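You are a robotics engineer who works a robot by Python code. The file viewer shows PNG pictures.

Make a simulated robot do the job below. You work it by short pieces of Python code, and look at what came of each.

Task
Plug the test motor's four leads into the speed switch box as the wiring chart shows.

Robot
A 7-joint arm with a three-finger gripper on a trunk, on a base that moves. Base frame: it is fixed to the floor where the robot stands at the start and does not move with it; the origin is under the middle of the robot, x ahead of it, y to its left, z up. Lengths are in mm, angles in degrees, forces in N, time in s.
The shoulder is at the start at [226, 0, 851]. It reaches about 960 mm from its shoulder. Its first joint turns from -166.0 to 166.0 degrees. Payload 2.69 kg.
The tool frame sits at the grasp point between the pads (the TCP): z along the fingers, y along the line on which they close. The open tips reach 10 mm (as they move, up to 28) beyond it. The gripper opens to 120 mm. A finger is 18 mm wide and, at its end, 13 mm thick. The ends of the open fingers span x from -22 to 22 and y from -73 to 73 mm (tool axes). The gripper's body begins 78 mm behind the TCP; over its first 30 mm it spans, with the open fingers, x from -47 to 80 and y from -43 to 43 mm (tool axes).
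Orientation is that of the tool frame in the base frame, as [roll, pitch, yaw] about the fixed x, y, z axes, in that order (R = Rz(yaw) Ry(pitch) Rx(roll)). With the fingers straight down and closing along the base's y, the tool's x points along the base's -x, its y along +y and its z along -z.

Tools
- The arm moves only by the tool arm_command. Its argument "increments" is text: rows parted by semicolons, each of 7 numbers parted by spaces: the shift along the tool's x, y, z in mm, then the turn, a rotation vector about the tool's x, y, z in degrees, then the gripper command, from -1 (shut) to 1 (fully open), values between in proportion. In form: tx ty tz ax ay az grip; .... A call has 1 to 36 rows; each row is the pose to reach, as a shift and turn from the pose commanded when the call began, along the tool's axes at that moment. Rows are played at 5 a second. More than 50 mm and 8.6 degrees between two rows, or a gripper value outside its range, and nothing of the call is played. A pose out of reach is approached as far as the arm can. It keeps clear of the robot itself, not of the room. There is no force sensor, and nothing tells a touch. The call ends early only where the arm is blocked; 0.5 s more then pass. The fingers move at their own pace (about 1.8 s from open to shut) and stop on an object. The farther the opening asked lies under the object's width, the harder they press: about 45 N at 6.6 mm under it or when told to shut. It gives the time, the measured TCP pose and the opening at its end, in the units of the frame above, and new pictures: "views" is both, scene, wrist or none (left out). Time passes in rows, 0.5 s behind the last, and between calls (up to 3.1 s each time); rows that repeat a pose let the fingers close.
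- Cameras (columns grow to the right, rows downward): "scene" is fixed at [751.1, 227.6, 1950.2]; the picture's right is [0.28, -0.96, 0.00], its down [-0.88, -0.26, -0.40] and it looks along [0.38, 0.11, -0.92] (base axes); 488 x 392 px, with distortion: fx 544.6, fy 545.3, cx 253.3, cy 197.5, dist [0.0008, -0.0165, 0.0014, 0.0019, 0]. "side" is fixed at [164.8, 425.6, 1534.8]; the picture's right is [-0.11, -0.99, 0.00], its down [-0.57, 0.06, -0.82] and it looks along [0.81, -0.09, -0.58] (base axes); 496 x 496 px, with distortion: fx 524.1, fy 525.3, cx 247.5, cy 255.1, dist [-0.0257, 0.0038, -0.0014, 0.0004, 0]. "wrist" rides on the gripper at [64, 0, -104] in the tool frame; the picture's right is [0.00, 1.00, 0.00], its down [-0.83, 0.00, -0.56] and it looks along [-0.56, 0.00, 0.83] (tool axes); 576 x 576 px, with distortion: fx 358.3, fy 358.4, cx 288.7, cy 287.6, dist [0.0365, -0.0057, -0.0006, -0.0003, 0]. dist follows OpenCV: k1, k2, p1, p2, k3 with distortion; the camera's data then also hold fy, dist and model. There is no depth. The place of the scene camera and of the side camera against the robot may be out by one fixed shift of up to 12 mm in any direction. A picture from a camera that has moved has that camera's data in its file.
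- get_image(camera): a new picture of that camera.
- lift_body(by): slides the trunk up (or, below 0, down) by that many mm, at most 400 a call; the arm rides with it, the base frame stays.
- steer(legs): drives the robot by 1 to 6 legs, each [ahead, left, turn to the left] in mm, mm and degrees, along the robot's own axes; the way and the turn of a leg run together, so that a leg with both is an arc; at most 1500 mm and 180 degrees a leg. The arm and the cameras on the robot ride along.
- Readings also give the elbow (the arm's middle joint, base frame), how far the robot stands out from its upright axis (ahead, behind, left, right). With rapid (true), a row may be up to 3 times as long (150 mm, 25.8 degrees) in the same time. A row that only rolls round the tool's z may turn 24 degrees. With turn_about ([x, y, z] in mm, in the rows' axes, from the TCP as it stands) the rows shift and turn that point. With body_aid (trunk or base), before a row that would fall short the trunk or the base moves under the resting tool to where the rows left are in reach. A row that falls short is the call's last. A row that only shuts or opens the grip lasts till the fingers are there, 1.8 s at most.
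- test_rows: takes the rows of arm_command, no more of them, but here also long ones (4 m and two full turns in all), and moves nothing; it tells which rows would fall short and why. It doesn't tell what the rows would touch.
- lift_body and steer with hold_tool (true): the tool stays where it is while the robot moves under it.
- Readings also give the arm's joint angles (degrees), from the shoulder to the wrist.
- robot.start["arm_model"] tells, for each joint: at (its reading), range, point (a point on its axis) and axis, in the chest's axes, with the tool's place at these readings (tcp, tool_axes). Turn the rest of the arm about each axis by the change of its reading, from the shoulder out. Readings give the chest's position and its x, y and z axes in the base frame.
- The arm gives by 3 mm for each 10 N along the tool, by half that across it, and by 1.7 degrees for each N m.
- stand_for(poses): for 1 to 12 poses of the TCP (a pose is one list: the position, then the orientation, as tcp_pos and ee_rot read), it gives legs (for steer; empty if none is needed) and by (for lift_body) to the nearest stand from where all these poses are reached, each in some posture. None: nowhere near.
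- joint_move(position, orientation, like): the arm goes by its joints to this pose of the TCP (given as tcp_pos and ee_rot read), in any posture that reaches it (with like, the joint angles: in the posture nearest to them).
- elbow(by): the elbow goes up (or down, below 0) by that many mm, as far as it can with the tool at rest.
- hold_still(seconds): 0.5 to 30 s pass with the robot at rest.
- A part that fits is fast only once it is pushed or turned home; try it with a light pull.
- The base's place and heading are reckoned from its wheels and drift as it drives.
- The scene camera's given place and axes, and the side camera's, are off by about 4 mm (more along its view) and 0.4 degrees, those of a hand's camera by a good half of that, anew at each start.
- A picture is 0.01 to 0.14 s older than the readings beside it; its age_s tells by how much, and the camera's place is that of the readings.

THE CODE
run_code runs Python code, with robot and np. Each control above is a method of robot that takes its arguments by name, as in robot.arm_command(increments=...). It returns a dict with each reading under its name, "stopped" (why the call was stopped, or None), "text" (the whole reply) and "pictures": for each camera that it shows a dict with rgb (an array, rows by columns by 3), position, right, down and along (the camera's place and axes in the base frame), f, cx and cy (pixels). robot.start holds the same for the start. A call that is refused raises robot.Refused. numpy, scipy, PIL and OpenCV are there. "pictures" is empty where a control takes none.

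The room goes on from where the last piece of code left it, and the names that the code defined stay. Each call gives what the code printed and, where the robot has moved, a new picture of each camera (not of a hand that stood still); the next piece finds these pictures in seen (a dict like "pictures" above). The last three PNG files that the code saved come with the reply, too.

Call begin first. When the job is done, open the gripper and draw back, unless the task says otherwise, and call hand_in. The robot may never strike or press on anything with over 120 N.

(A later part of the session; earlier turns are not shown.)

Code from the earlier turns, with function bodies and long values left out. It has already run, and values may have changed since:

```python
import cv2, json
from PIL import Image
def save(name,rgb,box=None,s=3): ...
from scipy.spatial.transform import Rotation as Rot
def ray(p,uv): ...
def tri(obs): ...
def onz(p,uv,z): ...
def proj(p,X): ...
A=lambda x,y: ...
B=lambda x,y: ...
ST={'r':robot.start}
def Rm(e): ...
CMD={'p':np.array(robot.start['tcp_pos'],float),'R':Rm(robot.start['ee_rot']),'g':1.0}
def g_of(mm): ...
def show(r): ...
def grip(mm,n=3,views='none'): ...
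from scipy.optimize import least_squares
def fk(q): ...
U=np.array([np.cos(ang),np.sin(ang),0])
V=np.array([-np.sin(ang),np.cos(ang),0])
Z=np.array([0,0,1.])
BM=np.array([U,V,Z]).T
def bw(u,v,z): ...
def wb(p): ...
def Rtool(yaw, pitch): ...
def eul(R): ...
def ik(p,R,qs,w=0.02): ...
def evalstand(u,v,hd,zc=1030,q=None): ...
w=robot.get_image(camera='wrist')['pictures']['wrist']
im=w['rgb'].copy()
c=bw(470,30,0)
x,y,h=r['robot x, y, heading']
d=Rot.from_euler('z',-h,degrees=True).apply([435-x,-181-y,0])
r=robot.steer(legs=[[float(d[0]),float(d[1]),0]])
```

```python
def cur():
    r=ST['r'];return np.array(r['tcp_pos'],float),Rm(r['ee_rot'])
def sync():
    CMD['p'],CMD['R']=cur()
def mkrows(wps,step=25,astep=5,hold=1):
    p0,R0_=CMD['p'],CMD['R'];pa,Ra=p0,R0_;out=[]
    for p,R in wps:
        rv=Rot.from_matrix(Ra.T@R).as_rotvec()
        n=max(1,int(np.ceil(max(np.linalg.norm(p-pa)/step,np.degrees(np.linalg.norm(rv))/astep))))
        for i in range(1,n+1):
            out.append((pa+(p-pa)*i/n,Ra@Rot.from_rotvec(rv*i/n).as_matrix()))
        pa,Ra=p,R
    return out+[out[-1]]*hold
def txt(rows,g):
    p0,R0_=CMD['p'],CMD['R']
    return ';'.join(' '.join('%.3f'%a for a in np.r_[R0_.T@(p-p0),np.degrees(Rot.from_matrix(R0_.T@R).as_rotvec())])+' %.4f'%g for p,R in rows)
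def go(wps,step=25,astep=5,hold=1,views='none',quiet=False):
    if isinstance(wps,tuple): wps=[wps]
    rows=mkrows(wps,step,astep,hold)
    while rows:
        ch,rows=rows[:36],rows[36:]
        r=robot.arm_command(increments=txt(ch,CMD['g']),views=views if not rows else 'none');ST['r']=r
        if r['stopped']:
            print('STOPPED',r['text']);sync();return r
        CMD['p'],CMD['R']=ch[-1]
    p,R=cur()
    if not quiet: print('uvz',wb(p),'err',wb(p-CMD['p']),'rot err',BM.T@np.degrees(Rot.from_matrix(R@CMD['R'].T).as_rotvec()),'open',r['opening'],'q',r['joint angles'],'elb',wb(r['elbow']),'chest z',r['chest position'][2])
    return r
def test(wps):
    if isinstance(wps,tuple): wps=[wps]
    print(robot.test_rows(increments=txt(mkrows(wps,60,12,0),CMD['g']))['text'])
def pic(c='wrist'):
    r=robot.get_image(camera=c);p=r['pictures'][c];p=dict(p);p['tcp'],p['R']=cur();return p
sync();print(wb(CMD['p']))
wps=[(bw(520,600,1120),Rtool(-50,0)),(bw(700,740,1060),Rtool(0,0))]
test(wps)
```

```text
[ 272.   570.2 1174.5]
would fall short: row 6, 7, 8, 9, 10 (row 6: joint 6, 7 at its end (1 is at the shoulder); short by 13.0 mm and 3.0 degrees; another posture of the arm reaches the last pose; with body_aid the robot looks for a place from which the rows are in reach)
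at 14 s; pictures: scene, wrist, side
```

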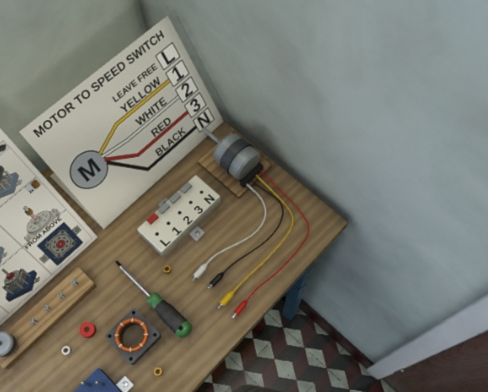

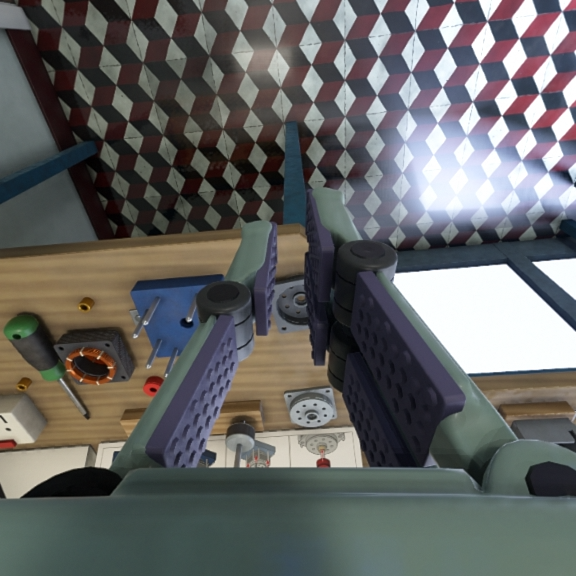

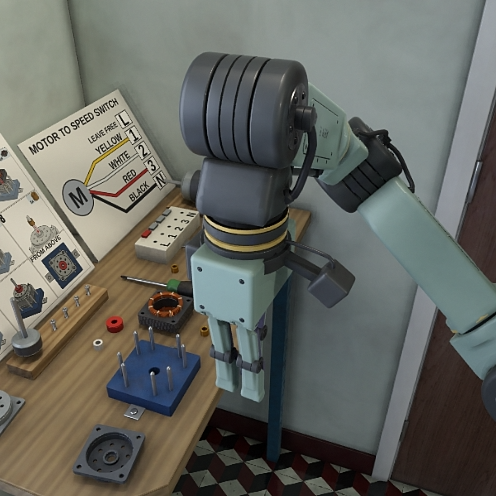

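```python
p=CMD['p'].copy()
wps=[(p,Rtool(-180,0)),(p,Rtool(-270,0)),(bw(520,600,1100),Rtool(-320,0)),(bw(700,740,1050),Rtool(0,0))]
test(wps)
```

```text
would fall short: row 17, 18, 19, 20, 21, 22, 23, 24, 25 (row 17: joint 6, 7 at its end (1 is at the shoulder); short by 14.0 mm and 90.0 degrees; another posture of the arm reaches the last pose; with body_aid the robot looks for a place from which the rows are in reach)
at 14 s; pictures: scene, wrist, side
```

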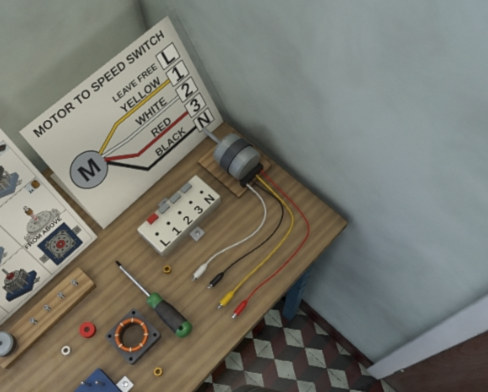

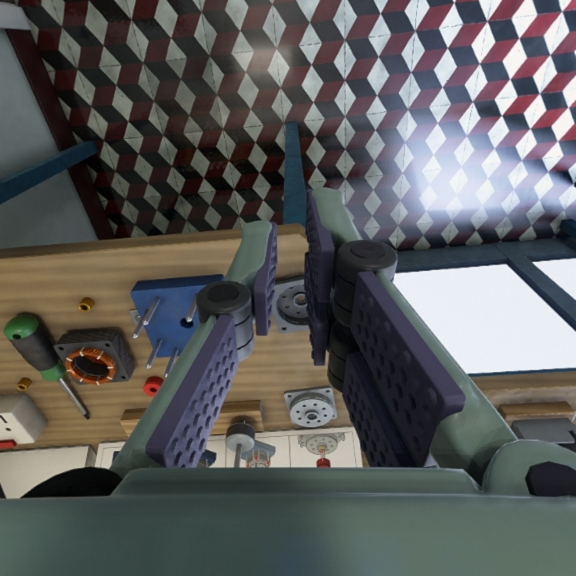

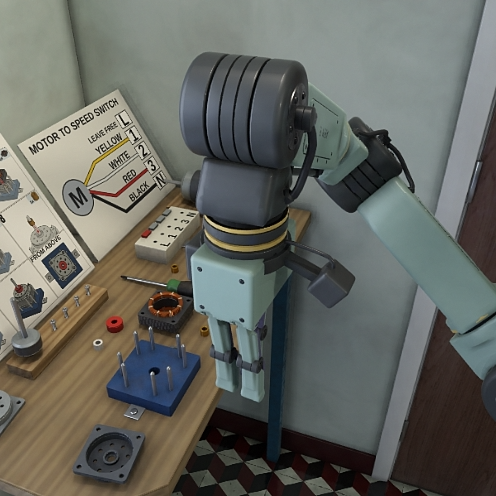

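```python
p=CMD['p'].copy();p[2]-=20
go([(p,Rtool(-180,0)),(p,Rtool(-265,0))],astep=8)
wps=[(bw(520,600,1100),Rtool(-320,0)),(bw(700,740,1050),Rtool(0,0))]
test(wps)
```

```text
uvz [ 269.9  570.7 1155.8] err [-2.   0.5  1.3] rot err [-0.1 -0.   0.1] open 11.1 q [20.6, 123.9, -59.1, 96.5, -49.6, 111.1, 82.6] elb [ 597.2  529.3 1238.7] chest z 1022.6
every row is in reach
at 19 s; pictures: scene, wrist, side
```

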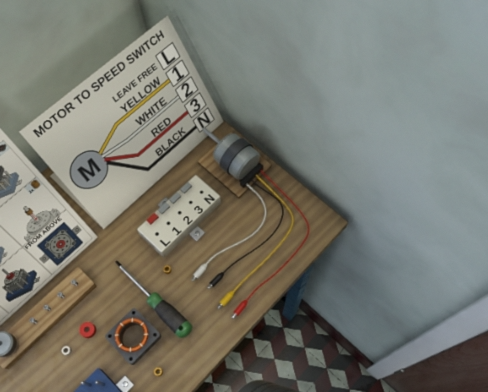

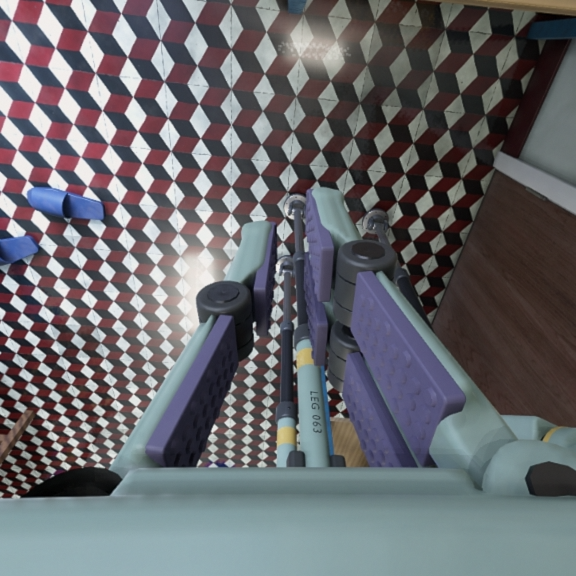

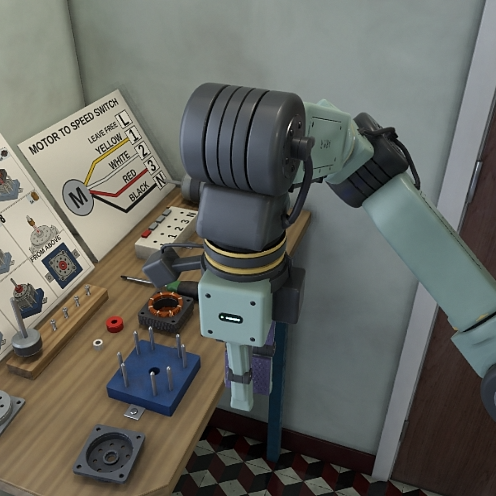

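```python
CMD['g']=1.0
go(wps,hold=2)
V1=pic()
save('a.png',V1['rgb'],None,2)
```

```text
uvz [ 698.7  741.2 1052. ] err [-1.3  1.2  2. ] rot err [-0.2  0.  -0. ] open 120.2 q [62.6, 111.7, -73.7, 83.2, -69.4, 107.7, 111.5] elb [ 790.2  413.2 1165.4] chest z 1023.7
at 23 s; pictures: scene, wrist, side, a.png
```

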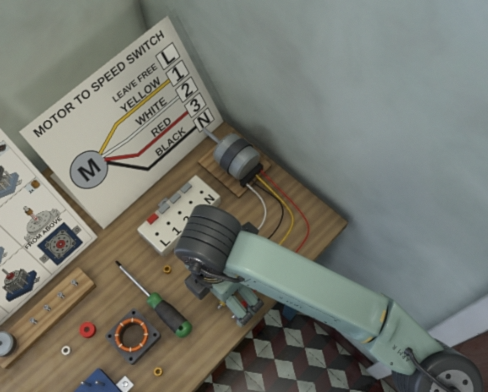

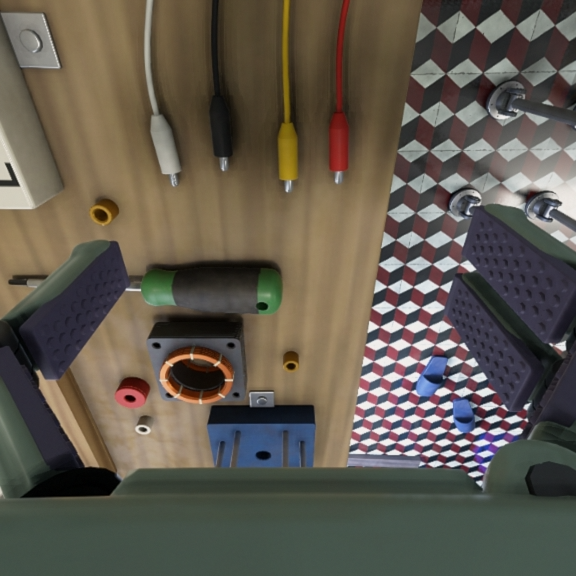

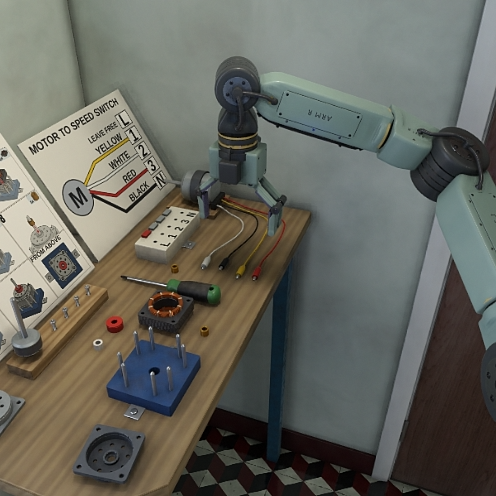

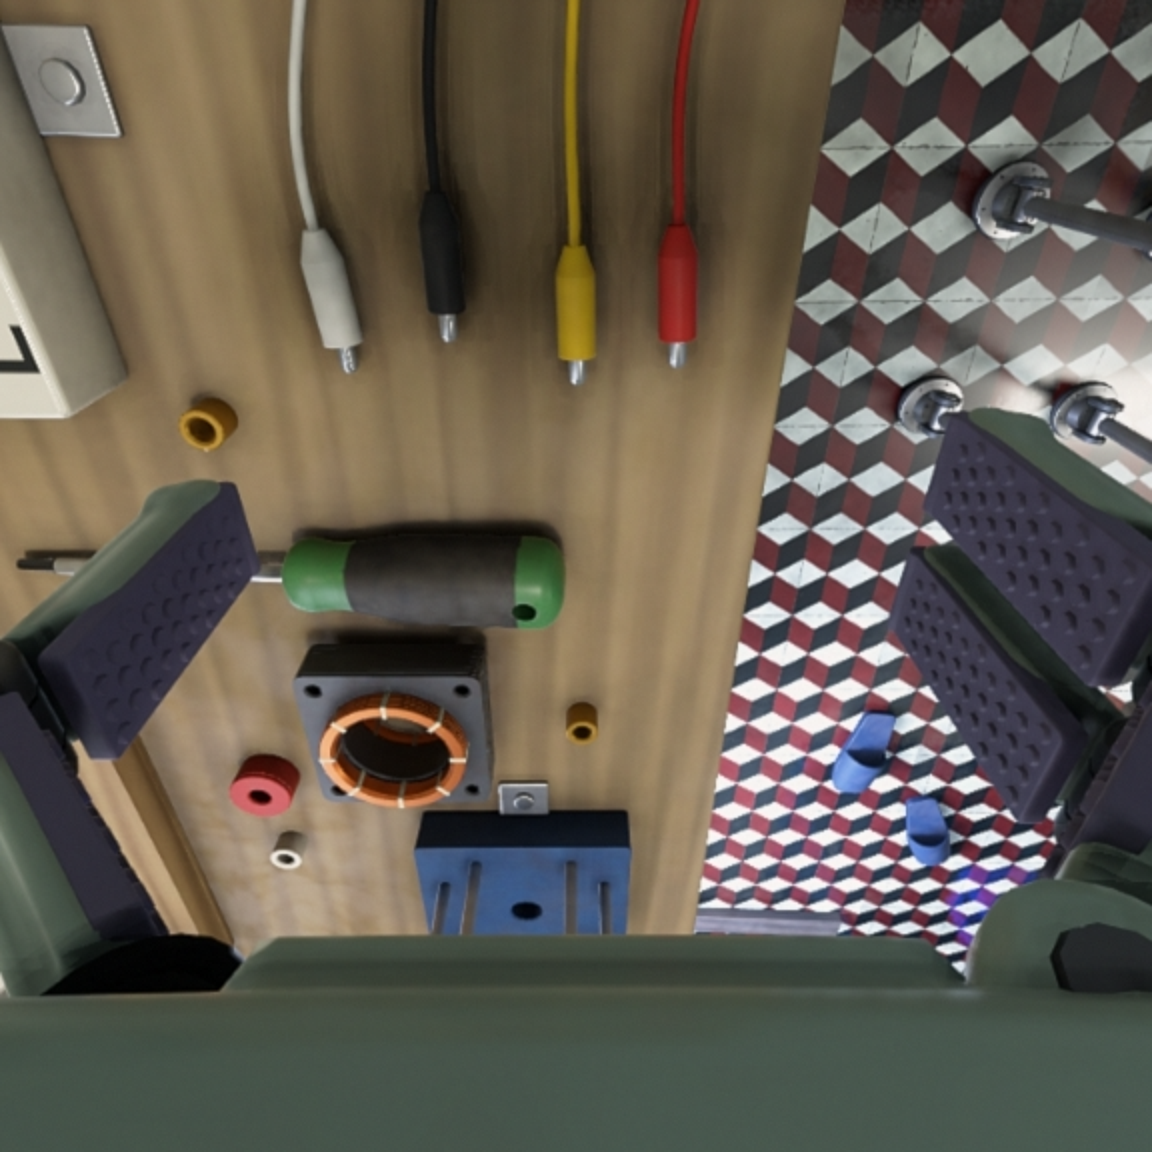

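```python
VS=[V1]
for (u,v,z,yw,pt) in [(700,790,1000,0,0),(720,800,1040,0,0),(790,880,1040,0,0),(770,890,1030,30,25),(770,880,1030,60,45)]:
    go((bw(u,v,z),Rtool(yw,pt)),hold=3)
    VS.append(pic())
save('a.png',np.hstack([VS[1]['rgb'],VS[2]['rgb']]),None,1.5)
save('b.png',np.hstack([VS[3]['rgb'],VS[4]['rgb']]),None,1.5)
```

```text
uvz [ 698.4  791.  1000.2] err [-1.6  1.   0.2] rot err [-0.  -0.2 -0. ] open 120.2 q [56.0, 108.2, -79.6, 77.2, -74.2, 103.7, 109.1] elb [ 781.2  450.9 1141. ] chest z 1023.7
uvz [ 717.7  799.7 1041.9] err [-2.3 -0.3  1.9] rot err [-0.1 -0.1 -0. ] open 120.2 q [53.2, 111.3, -79.2, 67.8, -73.7, 107.4, 103.5] elb [ 763.9  461.1 1159.4] chest z 1023.7
uvz [ 783.1  872.8 1042.3] err [-6.9 -7.2  2.3] rot err [-0.1  0.  -0. ] open 120.2 q [22.8, 110.7, -92.8, 6.5, -84.9, 110.2, 68.5] elb [ 632.   574.5 1150. ] chest z 1024.6
uvz [ 762.5  886.  1032.8] err [-7.5 -4.   2.8] rot err [-0.2 -0.1  0. ] open 120.2 q [46.9, 114.2, -89.9, 65.6, -92.0, 92.9, 72.2] elb [ 738.   487.6 1170.9] chest z 1021.9
uvz [ 762.8  874.3 1031.1] err [-7.2 -5.7  1.1] rot err [-0.1  0.   0.1] open 120.2 q [66.4, 108.6, -80.9, 96.1, -108.8, 72.4, 60.7] elb [ 807.8  400.4 1143.7] chest z 1024.0
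at 32 s; pictures: scene, wrist, side, a.png, b.png
```

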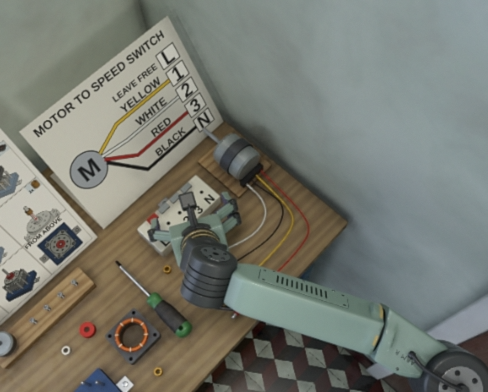

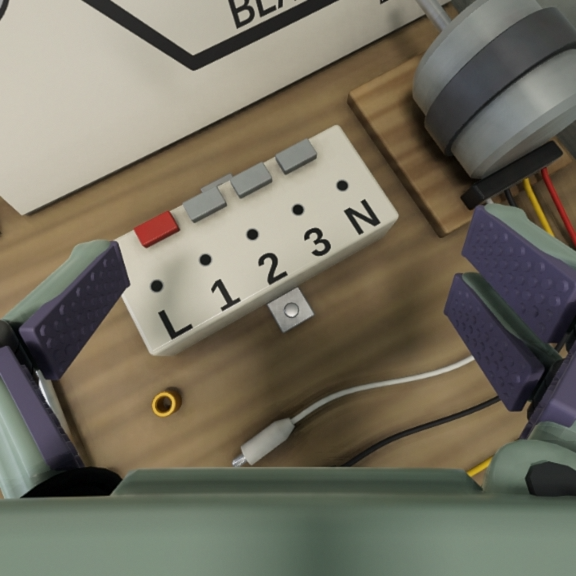

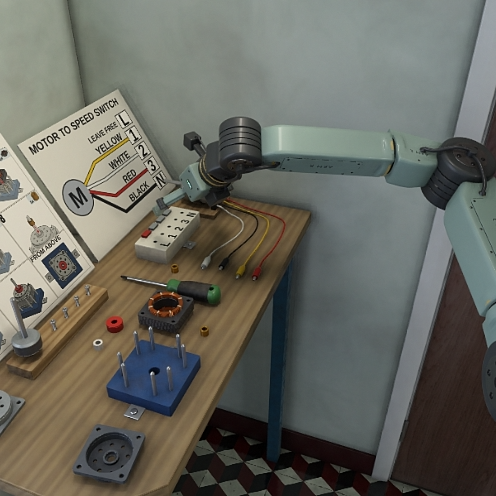

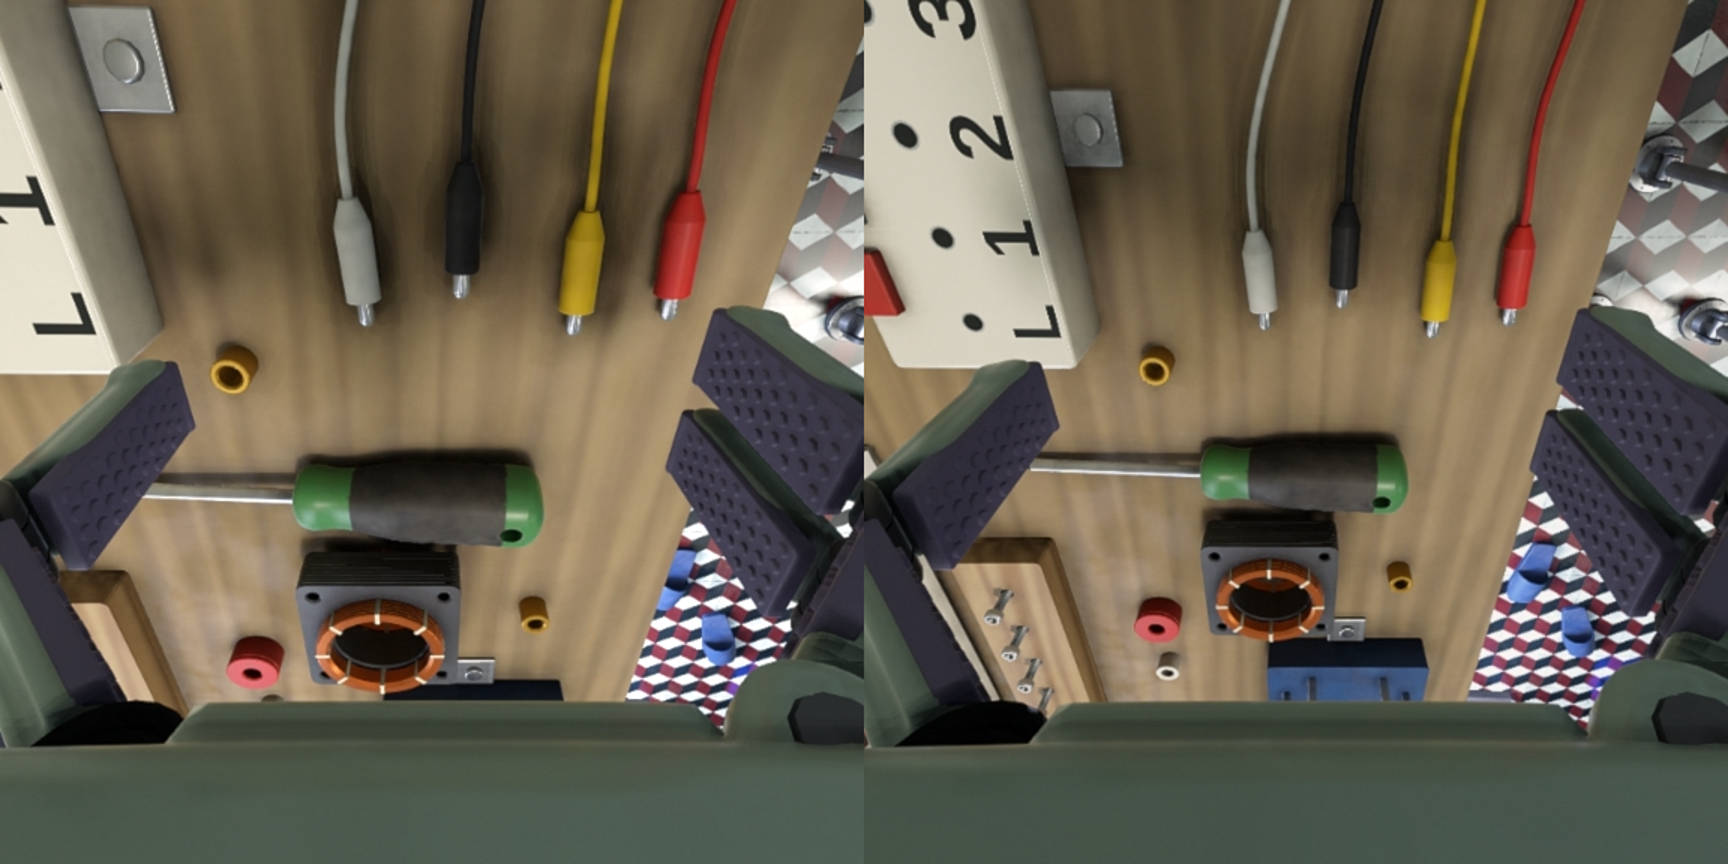

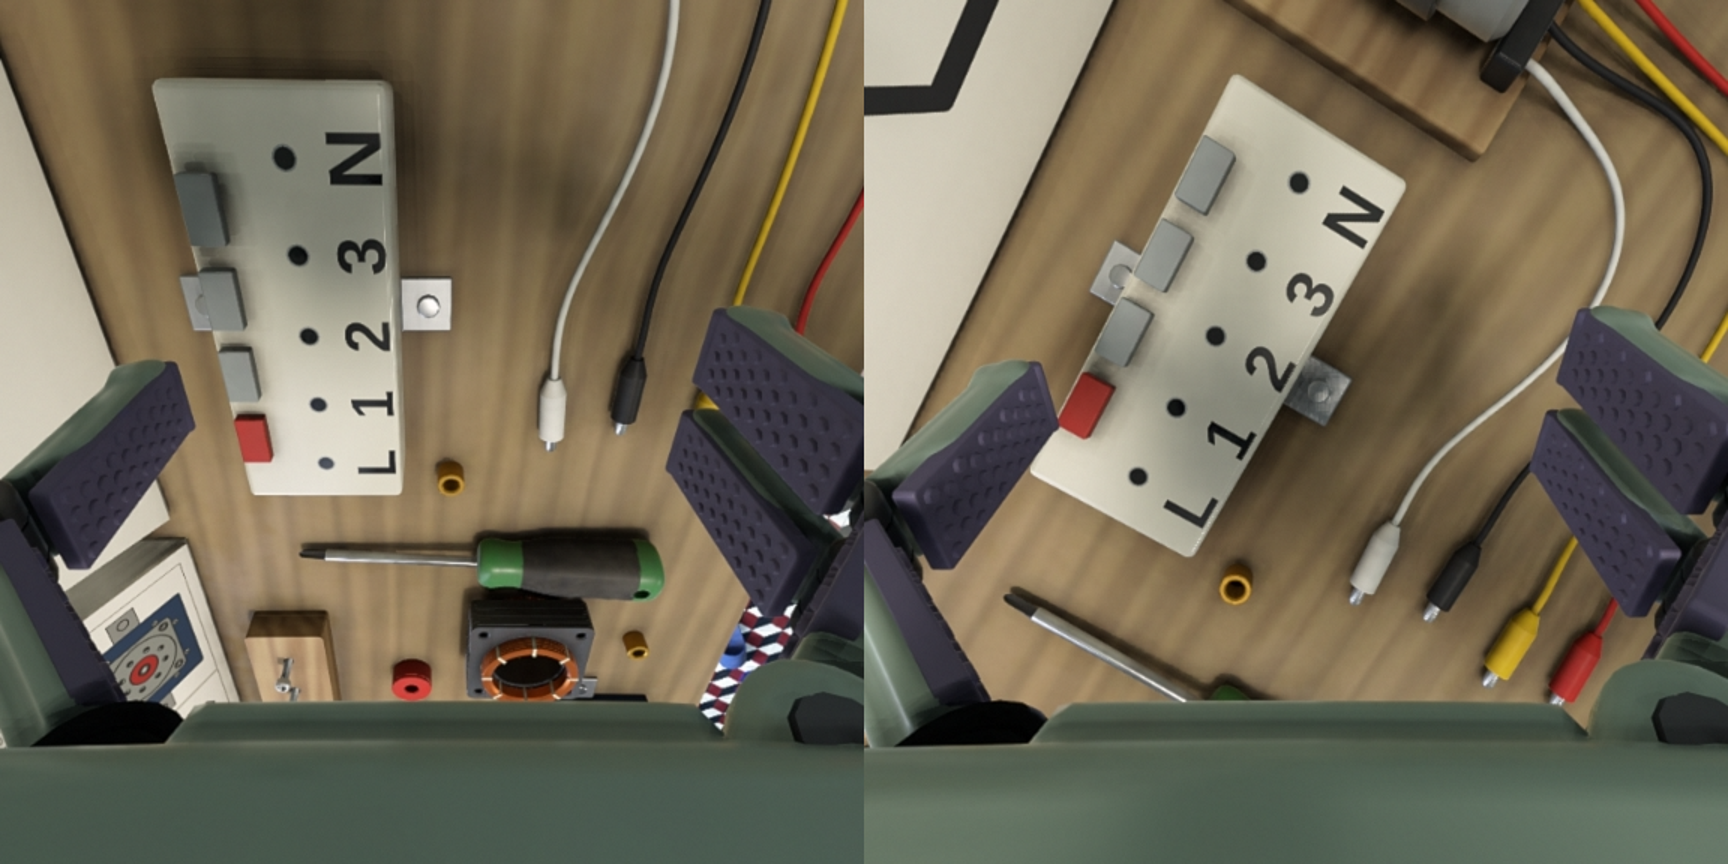

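```python
sync()
for (u,v,z,yw,pt) in [(765,880,1030,88,70),(800,890,1020,88,80),(750,880,1020,100,78)]:
    go((bw(u,v,z),Rtool(yw,pt)),hold=3)
    VS.append(pic())
def blob(p,uv,rad=9):
    g=cv2.cvtColor(p['rgb'],cv2.COLOR_RGB2GRAY).astype(float)
    x,y=uv
    for it in range(3):
        xi,yi=int(round(x)),int(round(y))
        if xi<rad or yi<rad or xi>575-rad or yi>575-rad: return None
        s=g[yi-rad:yi+rad+1,xi-rad:xi+rad+1];bg=np.percentile(s,75);mn=s.min()
        if bg-mn<50: return None
        w=np.clip((bg-s)/(bg-mn)*2.2-0.6,0,1)
        n,lab=cv2.connectedComponents((w>0).astype(np.uint8))
        yy,xx=np.mgrid[-rad:rad+1,-rad:rad+1]
        best=min(range(1,n),key=lambda k:np.hypot(xx[lab==k].mean(),yy[lab==k].mean())+(100 if (lab==k).sum()<15 else 0))
        w=w*(lab==best);x=xi+(w*xx).sum()/w.sum();y=yi+(w*yy).sum()/w.sum()
    return np.array([x,y]),w.sum()
init={'3':[(3,(298,255)),(4,(1256-864,261))],'N':[(3,(285,158)),(4,(1299-864,183))],'2':[(3,(309,336)),(4,(1215-864,336))],'1':[(3,(318,404)),(4,(1176-864,407))],'L':[(3,(326,463)),(4,(1138-864,476))]}
S={}
for k,o in init.items():
    S[k],e=tri([(VS[i],np.array(uv)/1.5-.5) for i,uv in o]);print(k,wb(S[k]),e)
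OBS=[]
tiles=[]
for i,p in enumerate(VS):
    im=p['rgb'].copy()
    for k in S:
        b=blob(p,proj(p,S[k])[0],10)
        if b is not None and np.linalg.norm(b[0]-proj(p,S[k])[0])<8:
            OBS.append((i,k,b[0]));print(i,k,b[0],b[0]-proj(p,S[k])[0],round(b[1]));cv2.circle(im,tuple(int(round(a)) for a in b[0]),1,(0,255,0),-1)
    tiles.append(im)
save('a.png',np.vstack([np.hstack(tiles[3:6]),np.hstack(tiles[6:9])]),None,1)
```

```text
uvz [ 765.2  879.  1030. ] err [ 0.2 -1.   0. ] rot err [ 0.4 -0.  -0.2] open 120.2 q [81.2, 93.3, -79.9, 107.4, -123.0, 36.6, 41.5] elb [ 854.   315.  1053.3] chest z 1024.0
uvz [ 799.2  889.9 1019.2] err [-0.8 -0.1 -0.8] rot err [-0.1 -0.   0.2] open 120.2 q [82.0, 84.2, -79.8, 104.3, -133.7, 27.8, 40.2] elb [851.6 307.8 992.9] chest z 1024.0
uvz [ 749.3  879.6 1021.3] err [-0.7 -0.4  1.3] rot err [ 0.1  0.  -0.2] open 120.2 q [84.1, 96.6, -88.9, 105.7, -112.3, 12.7, 29.7] elb [ 856.7  296.1 1069.7] chest z 1026.1
3 [792.8 919.6 956.3] [0.15, 0.15]
N [822.5 919.5 956.2] [0.17, 0.17]
2 [763.  919.6 956.6] [0.17, 0.17]
1 [733.7 919.5 957.2] [0.19, 0.19]
L [704.2 919.3 957.8] [0.16, 0.16]
2 2 [27.  89.8] [-1.6  1.1] 193
2 1 [ 52.  158.2] [-0.5  1.8] 143
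2 L [ 72.3 214.5] [-0.   1.7] 107
3 3 [198.3 169.9] [-0.3  0.3] 132
3 N [189.1 105. ] [-0.8  0.1] 185
3 2 [205.6 223.8] [-0.2  0.3] 102
3 1 [211.8 269.3] [-0.   0.4] 78
3 L [217.  308.4] [-0.2  0.2] 63
4 3 [261.1 173.8] [0.5 0.5] 132
4 N [289.6 121.4] [0.3 0.2] 142
4 2 [233.9 223.7] [0.7 0.4] 126
4 1 [207.8 271.4] [0.5 0.7] 114
4 L [182.4 317.3] [0.4 0.6] 111
5 3 [297.6 209.3] [3.8 2.7] 96
5 N [341.9 185.1] [3.7 2.1] 94
5 2 [252. 234.] [4.2 2.8] 101
5 1 [205.  259.4] [3.9 3.4] 106
5 L [156.4 285.6] [4.4 3.7] 116
6 3 [338.8 297.8] [5.  2.6] 83
6 N [390.4 296.3] [5.2 2. ] 83
6 2 [287.  299.3] [5.1 3. ] 85
6 1 [234.9 300.8] [4.6 3.6] 85
6 L [182.  302.4] [4.6 4.2] 87
7 3 [279.1 328.2] [2.8 2.9] 96
7 N [335.6 326.8] [2.9 2.4] 93
7 2 [222.  329.7] [3.  3.4] 97
7 1 [164.1 331.3] [2.7 4.1] 99
7 L [104.9 332.9] [3.  4.8] 102
8 3 [385.9 320.6] [1.3 2.6] 94
8 N [444.5 328.3] [1.7 2.1] 100
8 2 [330.  313.2] [1.4 3. ] 87
8 1 [276.2 306.2] [0.8 3.7] 82
8 L [224.2 299.5] [0.8 4.4] 77
at 37 s; pictures: scene, wrist, side, a.png
```

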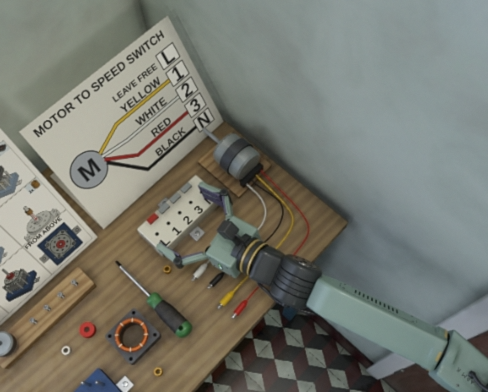

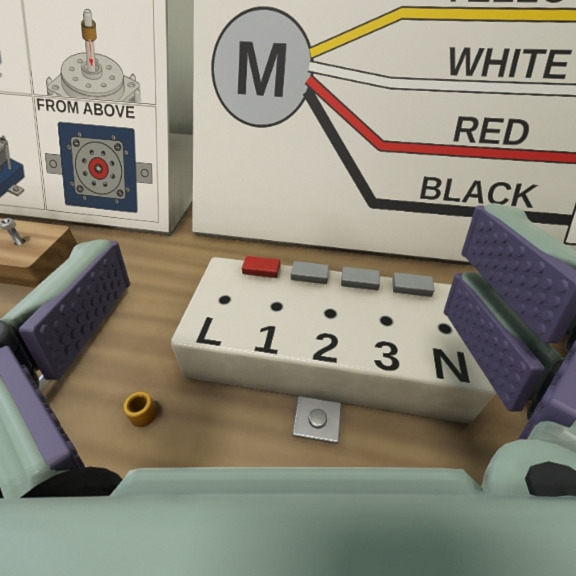

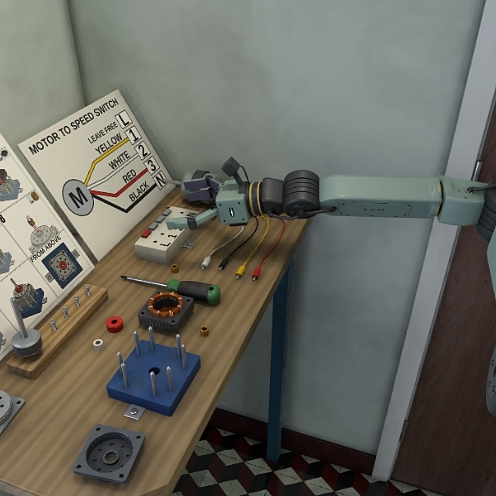

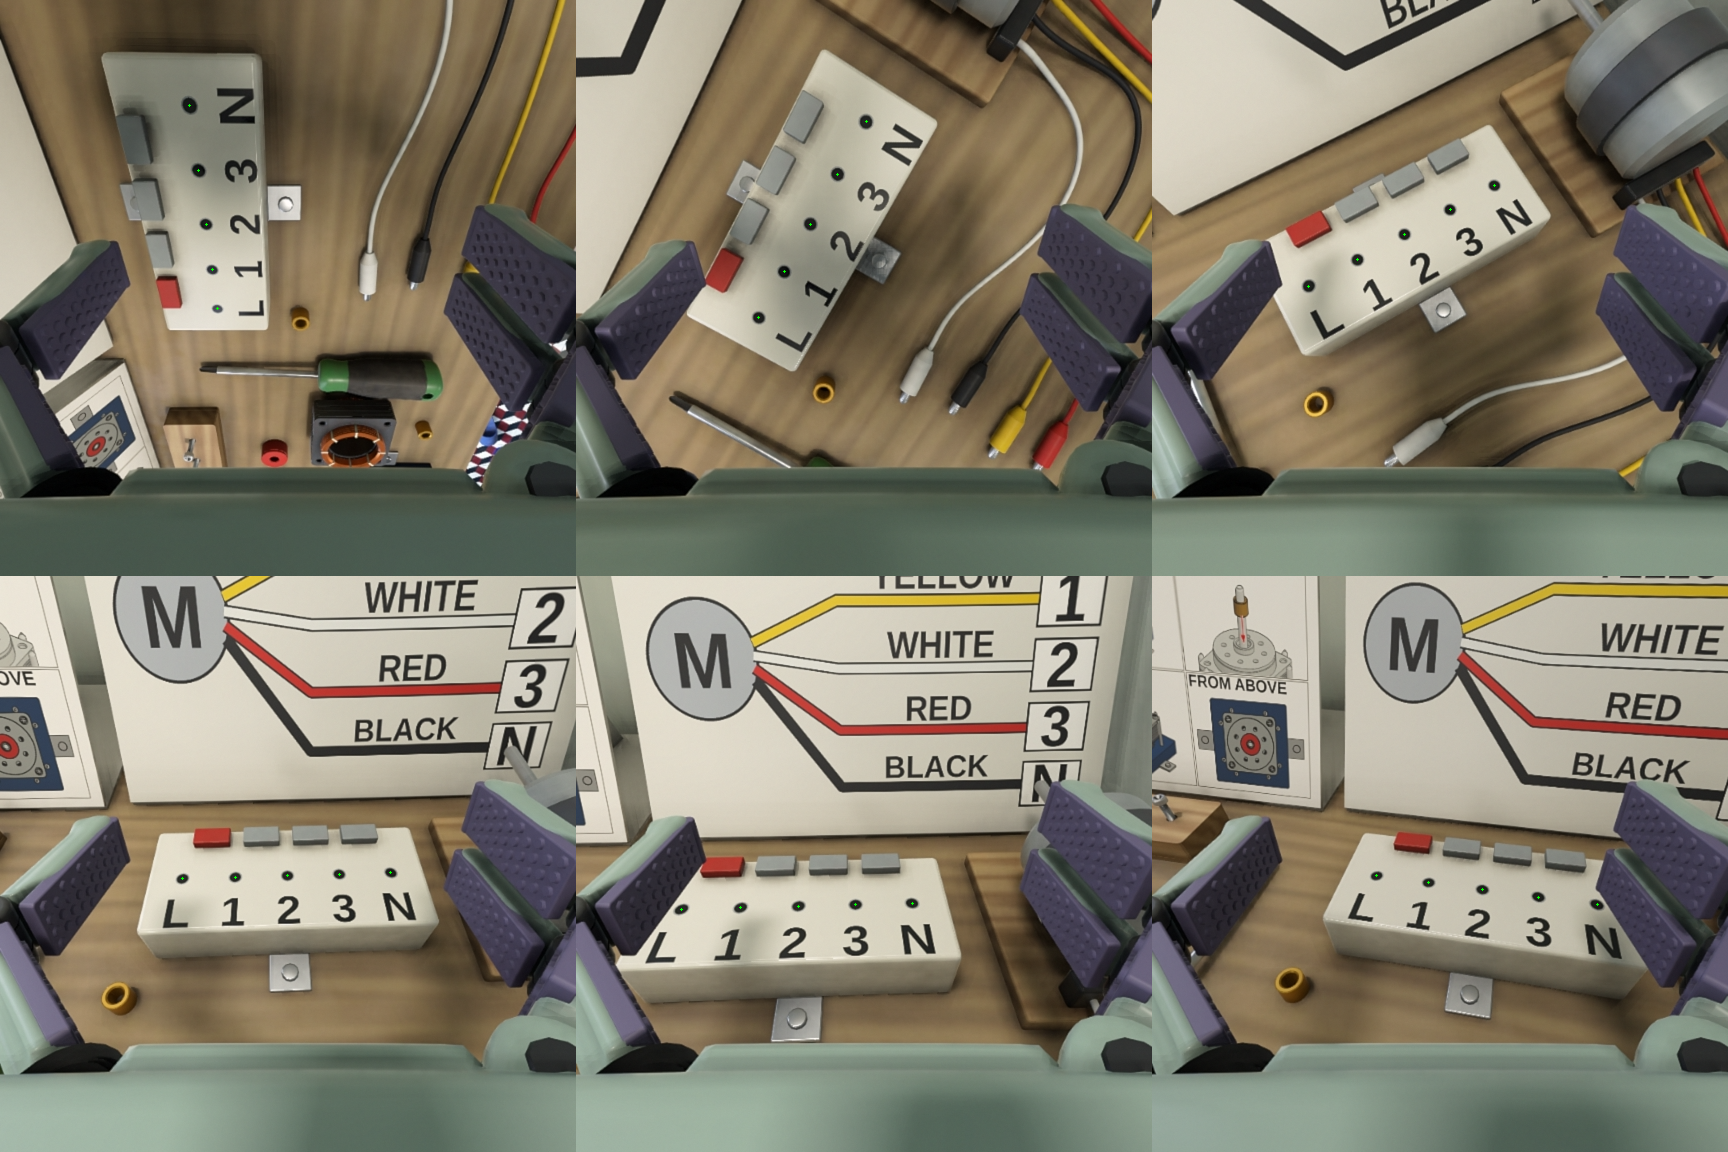

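```python
def camcorr(p,h,d=np.zeros(6)):
    Rc=np.array([p['right'],p['down'],p['along']]).T
    Uu,_,Vt=np.linalg.svd(Rc);Rc=Uu@Vt
    pos=p['position']+Rc@h[:3]+d[:3];Rn=Rot.from_rotvec(np.radians(d[3:])).as_matrix()@Rc@Rot.from_rotvec(np.radians(h[3:6])).as_matrix()
    q=dict(p);q['position']=pos;q['right'],q['down'],q['along']=Rn.T;return q
# SIFT ties
sift=cv2.SIFT_create(4000,contrastThreshold=0.02)
def feats(p):
    g=cv2.cvtColor(p['rgb'],cv2.COLOR_RGB2GRAY);m=np.ones_like(g)*255;m[455:]=0
    m[230:,:140]=0;m[195:,435:]=0
    k,d=sift.detectAndCompute(g,m);return np.array([a.pt for a in k])-0.25,d
F=[feats(p) for p in VS]
ties=[]
for i in range(len(VS)):
    for j in range(i+1,len(VS)):
        ms=cv2.BFMatcher().knnMatch(F[i][1],F[j][1],k=2);n=0
        for a,b in ms:
            if a.distance<0.65*b.distance:
                X,e=tri([(VS[i],F[i][0][a.queryIdx]),(VS[j],F[j][0][a.trainIdx])])
                d1=X-VS[i]['position'];d2=X-VS[j]['position'];an=np.degrees(np.arccos(d1@d2/np.linalg.norm(d1)/np.linalg.norm(d2)))
                if e[0]<1.5 and 915<X[2]<1150 and an>6: ties.append((i,j,F[i][0][a.queryIdx],F[j][0][a.trainIdx]));n+=1
        if n: print(i,j,n,end='; ')
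keys=['L','1','2','3','N']
def res(x):
    h=x[:6];c=x[6:9];a=x[9];pitch=x[10];ds=x[11:].reshape(-1,6)
    cams=[camcorr(p,h,d) for p,d in zip(VS,ds)]
    dirn=np.cos(a)*U+np.sin(a)*V
    r=[]
    for i,k,uv in OBS: r+=list((proj(cams[i],c+dirn*pitch*(keys.index(k)-2))[0]-uv)/0.25)
    for i,j,a_,b_ in ties:
        o1,d1=ray(cams[i],a_);o2,d2=ray(cams[j],b_);n=np.cross(d1,d2);r.append((o2-o1)@n/np.linalg.norm(n)/0.4)
    r+=list(h[:3]/2.0)+list(h[3:]/0.25)+list((ds[:,:3]/0.5).ravel())+list((ds[:,3:]/0.12).ravel())
    return np.array(r)
x0=np.r_[np.zeros(6),S['2'],0,30,np.zeros(6*len(VS))]
sol=least_squares(res,x0,loss='soft_l1',x_scale='jac',max_nfev=15)
np.set_printoptions(precision=2)
print();print('h',sol.x[:6],'c',wb(sol.x[6:9]),np.degrees(sol.x[9]),sol.x[10]);print(sol.x[11:].reshape(-1,6));print(np.sqrt(np.diag(np.linalg.inv(sol.jac.T@sol.jac)))[:11], np.std(sol.fun[:2*len(OBS)]))
save('a.png',VS[1]['rgb'],(200,90,490,240),6)
```

```text
0 1 23; 0 2 21; 0 3 4; 0 4 4; 0 5 4; 0 8 2; 1 2 6; 1 3 26; 1 4 11; 1 5 6; 1 7 8; 1 8 3; 2 3 38; 2 4 14; 2 5 10; 2 6 1; 2 7 23; 2 8 14; 3 4 42; 3 5 27; 3 6 2; 3 7 10; 3 8 19; 4 5 48; 4 6 5; 4 7 11; 4 8 24; 5 6 41; 5 7 26; 5 8 34; 6 7 197; 6 8 42; 7 8 62; 
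h [-0.38 -0.41 -0.44  0.35 -0.01  0.07] c [764.2  919.32 956.82] 0.08378343171146639 29.701776666104863
[[ 0.3   0.18 -0.19  0.3  -0.24 -0.07]
 [ 0.52 -0.15  0.38  0.03 -0.07  0.03]
 [-0.32  0.05 -0.1  -0.21  0.07  0.06]
 [-1.05 -0.    0.14 -0.07 -0.05  0.  ]
 [ 0.24 -0.73 -0.09 -0.05  0.22  0.05]
 [-0.05  0.78  0.05 -0.02  0.06  0.02]
 [-0.7   0.19 -0.36  0.16  0.11  0.02]
 [ 0.04 -0.    0.41 -0.02  0.03 -0.04]
 [ 0.38 -0.31 -0.16  0.04 -0.05 -0.11]]
[0.89 0.42 1.34 0.14 0.08 0.14 0.6  1.13 1.41 0.   0.21] 0.34236955652945605
at 37 s; pictures: a.png
```

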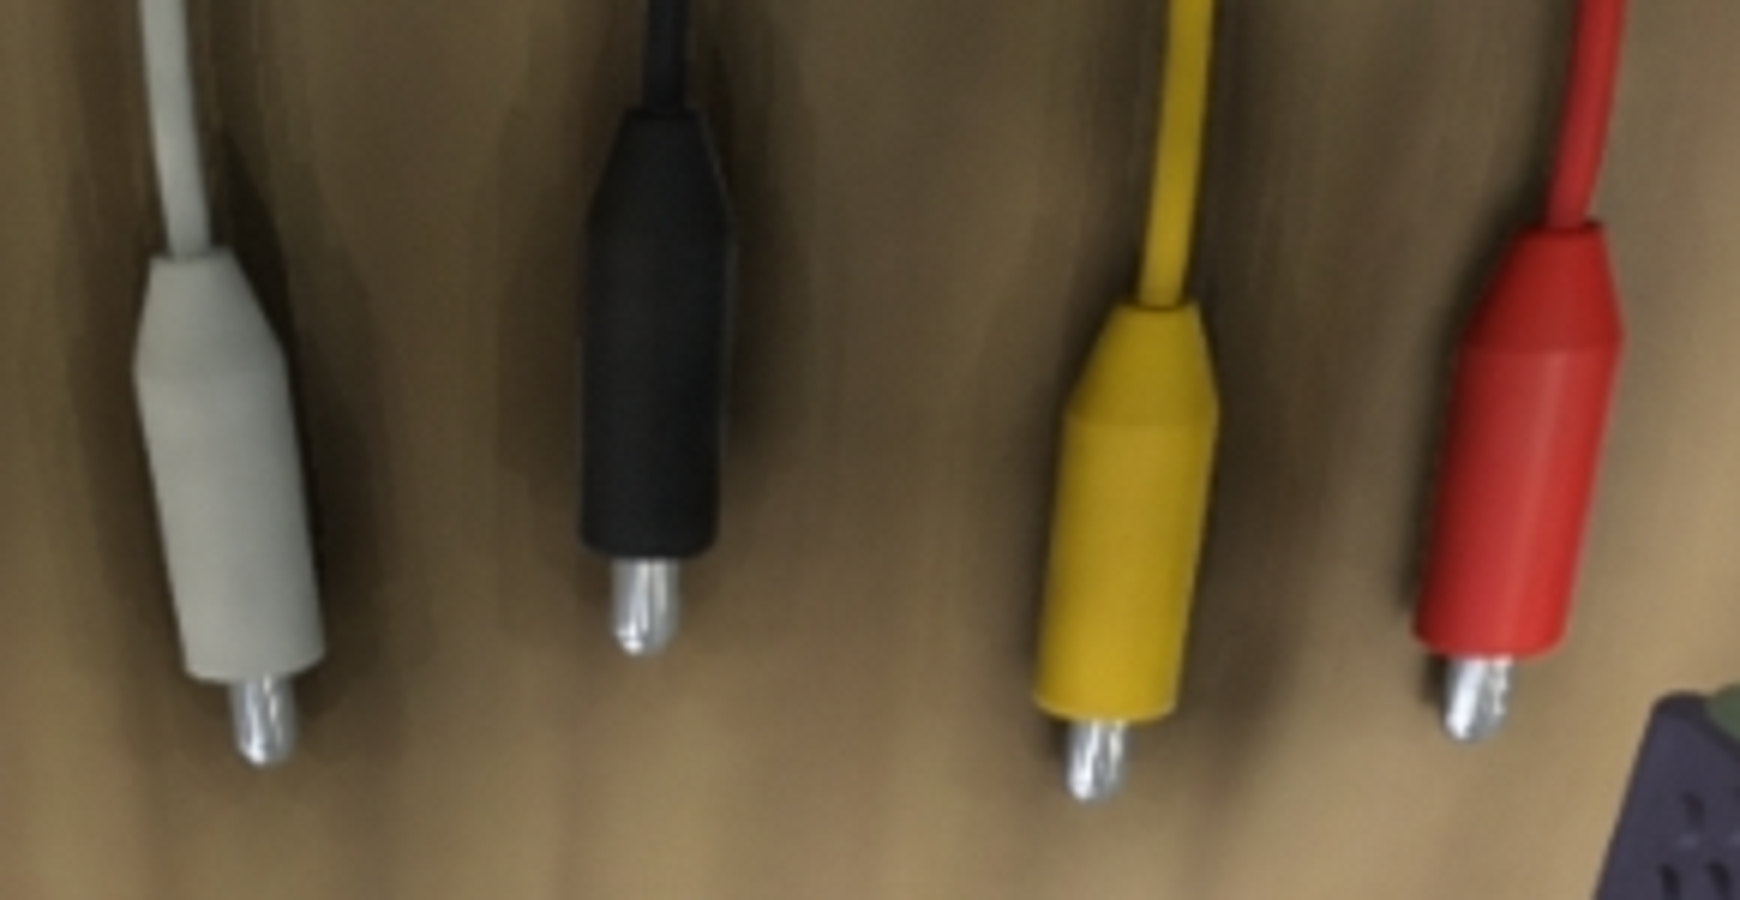

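```python
res0=res
def res2(x): return np.r_[res0(x),(x[10]-30)/0.08]
sol2=least_squares(res2,sol.x,loss='soft_l1',x_scale='jac',max_nfev=15)
print('h',sol2.x[:6],'c',wb(sol2.x[6:9]),np.degrees(sol2.x[9]),sol2.x[10],sol.cost,sol2.cost)
H=sol2.x[:6];CS=[camcorr(p,H,d) for p,d in zip(VS,sol2.x[11:].reshape(-1,6))]
a=sol2.x[9];S={k:sol2.x[6:9]+(np.cos(a)*U+np.sin(a)*V)*sol2.x[10]*(i-2) for i,k in enumerate(keys)}
XS=np.array([wb(tri([(CS[i],a_),(CS[j],b_)])[0]) for i,j,a_,b_ in ties])
m=(XS[:,2]<935);print(np.sort(XS[m,2]))
C1=lambda x,y:(200+x/6-.5,90+y/6-.5)
C0=lambda x,y:(x/2-.5,y/2-.5)
C4=lambda x,y:((x-864)/1.5-.5,y/1.5-.5)
C3=lambda x,y:(x/1.5-.5,y/1.5-.5)
pl={'w':[[(1,C1(266,768)),(0,C0(350,374)),(4,C4(1352,604)),(3,C3(550,451))],[(1,C1(191,252)),(0,C0(313,229)),(4,C4(1395,523)),(3,C3(554,378))]],
'k':[[(1,C1(644,657)),(0,C0(448,343)),(4,C4(1427,622)),(3,C3(620,434))],[(1,C1(663,112)),(0,C0(434,191)),(4,C4(1473,544)),(3,C3(636,358))]],
'y':[[(1,C1(1092,803)),(0,C0(577,385)),(4,C4(1487,686))],[(1,C1(1158,302)),(0,C0(574,246)),(4,C4(1533,612))]],
'r':[[(1,C1(1472,744)),(0,C0(677,368))],[(1,C1(1563,223)),(0,C0(678,225)),(4,C4(1599,633))]]}
for k,(t,b) in pl.items():
    X,e=tri([(CS[i],uv) for i,uv in t]);Y,e2=tri([(CS[i],uv) for i,uv in b]);print(k,wb(X),e,wb(Y),e2,np.linalg.norm(X-Y))
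for nm,uv in dict(tip=(1092,803),f1=(1036,700),f2=(1175,708),s1=(1066,412),s2=(1218,412),b1=(1118,303),b2=(1197,303),p1=(1068,750),p2=(1130,750),c1=(1150,200),c2=(1195,200)).items():
    print(nm,wb(onz(CS[1],C1(*uv),929)))
```

```text
h [-0.15 -0.39 -1.03  0.33 -0.01  0.09] c [764.34 919.84 955.87] 0.05451697893228942 29.947586018253613 248.4435908018379 249.42569086829718
[911.5  913.44 914.61 915.45 915.66 916.51 916.6  917.54 917.54 917.93 917.93 918.33 918.46 918.56 919.11 920.29 920.6  920.87 920.92 921.14 921.61
 921.88 922.43 922.47 922.8  922.82 922.98 923.03 923.21 923.35 923.45 923.51 923.62 924.15 924.49 924.57 924.72 924.8  924.96 925.03 925.03 925.13
 925.24 925.37 925.39 925.41 925.45 925.68 926.05 926.24 926.42 926.44 926.45 926.45 926.69 926.78 926.89 926.91 926.94 927.07 927.07 927.13 927.22
 927.26 927.26 927.34 927.38 927.45 927.5  927.59 927.79 927.8  927.81 928.02 928.07 928.07 928.2  928.34 928.52 928.65 928.9  929.03 929.12 929.27
 929.47 930.32 930.44 930.54 930.54 930.87 930.94 930.98 931.27 931.4  931.47 931.58 931.64 931.69 931.72 931.8  931.83 931.96 932.02 932.2  932.4
 932.55 932.87 933.17 934.79]
w [690.11 814.28 926.28] [0.34, 0.34, 0.06, 0.45] [731.64 817.33 926.42] [0.37, 0.26, 0.12, 0.12] 41.64119221608087
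k [700.46 781.59 927.21] [0.34, 0.59, 0.49, 0.89] [741.02 781.75 925.05] [0.64, 0.54, 0.52, 0.11] 40.60853286577641
y [687.56 741.87 927.88] [0.22, 0.16, 0.34] [727.85 742.68 926.47] [0.33, 0.16, 0.2] 40.321912642325664
r [693.01 710.34 928.47] [0.08, 0.08] [733.82 713.24 927.62] [0.27, 0.4, 0.64] 40.92193556250148
tip [687.83 742.05 929.  ]
f1 [697.13 748.14 929.  ]
f2 [696.41 736.31 929.  ]
s1 [720.52 748.94 929.  ]
s2 [720.47 737.07 929.  ]
b1 [728.47 746.13 929.  ]
b2 [728.45 740.12 929.  ]
p1 [692.68 744.82 929.  ]
p2 [692.67 739.52 929.  ]
c1 [735.6  744.88 929.  ]
c2 [735.58 741.55 929.  ]
at 37 s; pictures: none, as the robot has not moved
```

```python
np.set_printoptions(precision=1)
def wpic():
    return camcorr(pic(),H)
PL={}
for k,(t,b) in pl.items():
    T_=np.mean([onz(CS[i],uv,927.5) for i,uv in t if i in(0,1)],0);B_=np.mean([onz(CS[i],uv,927.5) for i,uv in b if i in(0,1)],0)
    d=wb(B_-T_);PL[k]=(T_,B_,np.degrees(np.arctan2(d[1],d[0])));print(k,wb(T_),wb(B_),PL[k][2])
TH=3.0;S0=23.5;ZG=21.5
def grasp_pose(T_,B_,s0=S0):
    d=(B_-T_)/np.linalg.norm(B_-T_);m=(T_+B_)/2
    yaw=np.degrees(np.arctan2(d@V,d@U));R=Rtool(yaw,-TH)
    X=m+d*(s0-11.5)
    return X-R[:,2]*ZG,R
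pg,Rg=grasp_pose(*PL['k'][:2]);print(wb(pg))
CMD['g']=g_of(23)
go([(bw(750,830,1040),Rtool(50,40)),(pg+Z*70,Rg)])
go((pg+Z*25,Rg),step=10,hold=3)
w=wpic()
def draw_plug(im,p,T_,B_,sc,off,col=(0,255,0)):
    d=(B_-T_)/np.linalg.norm(B_-T_);m=(T_+B_)/2
    n=np.cross(d,m-p['position']);n/=np.linalg.norm(n)
    prof=[(-9,0),(-8.3,1.8),(-6.5,2.5),(0,2.5),(0,6),(24,6),(32,3),(32,0)]
    pts=[m+d*(s-11.5)+n*r for s,r in prof]+[m+d*(s-11.5)-n*r for s,r in prof[::-1]]
    uv=(proj(p,np.array(pts))-off+.5)*sc-.5
    cv2.polylines(im,[np.round(uv*16).astype(np.int32)],True,col,1,cv2.LINE_AA,4)
def crop(p,box,sc):
    return np.array(Image.fromarray(p['rgb']).crop(box).resize(((box[2]-box[0])*sc,(box[3]-box[1])*sc),Image.BICUBIC))
box=(170,130,410,370);im=crop(w,box,4)
for k in PL: draw_plug(im,w,PL[k][0],PL[k][1],4,np.array(box[:2]))
Image.fromarray(im).save('a.png')
```

```text
w [690.3 814.1 927.5] [731.7 817.  927.5] 4.050768888515766
k [700.3 781.7 927.5] [741.5 781.5 927.5] -0.3414623741142097
y [687.2 741.8 927.5] [728.1 742.8 927.5] 1.3699339111025037
r [692.7 710.  927.5] [733.5 713.3 927.5] 4.500046593924103
[734.  781.5 949. ]
uvz [ 734.9  782.1 1019.3] err [0.9 0.6 0.3] rot err [ 0.2 -0.4 -0.1] open 23.2 q [58.3, 108.0, -77.5, 72.5, -73.2, 105.9, 103.8] elb [ 787.2  443.5 1143.8] chest z 1023.1
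uvz [733.  781.9 974.5] err [-1.   0.3  0.5] rot err [ 0.2 -0.4 -0. ] open 23.2 q [60.0, 104.6, -79.6, 77.3, -75.1, 102.1, 105.4] elb [ 798.2  433.1 1116.8] chest z 1023.1
at 45 s; pictures: scene, wrist, side, a.png
```

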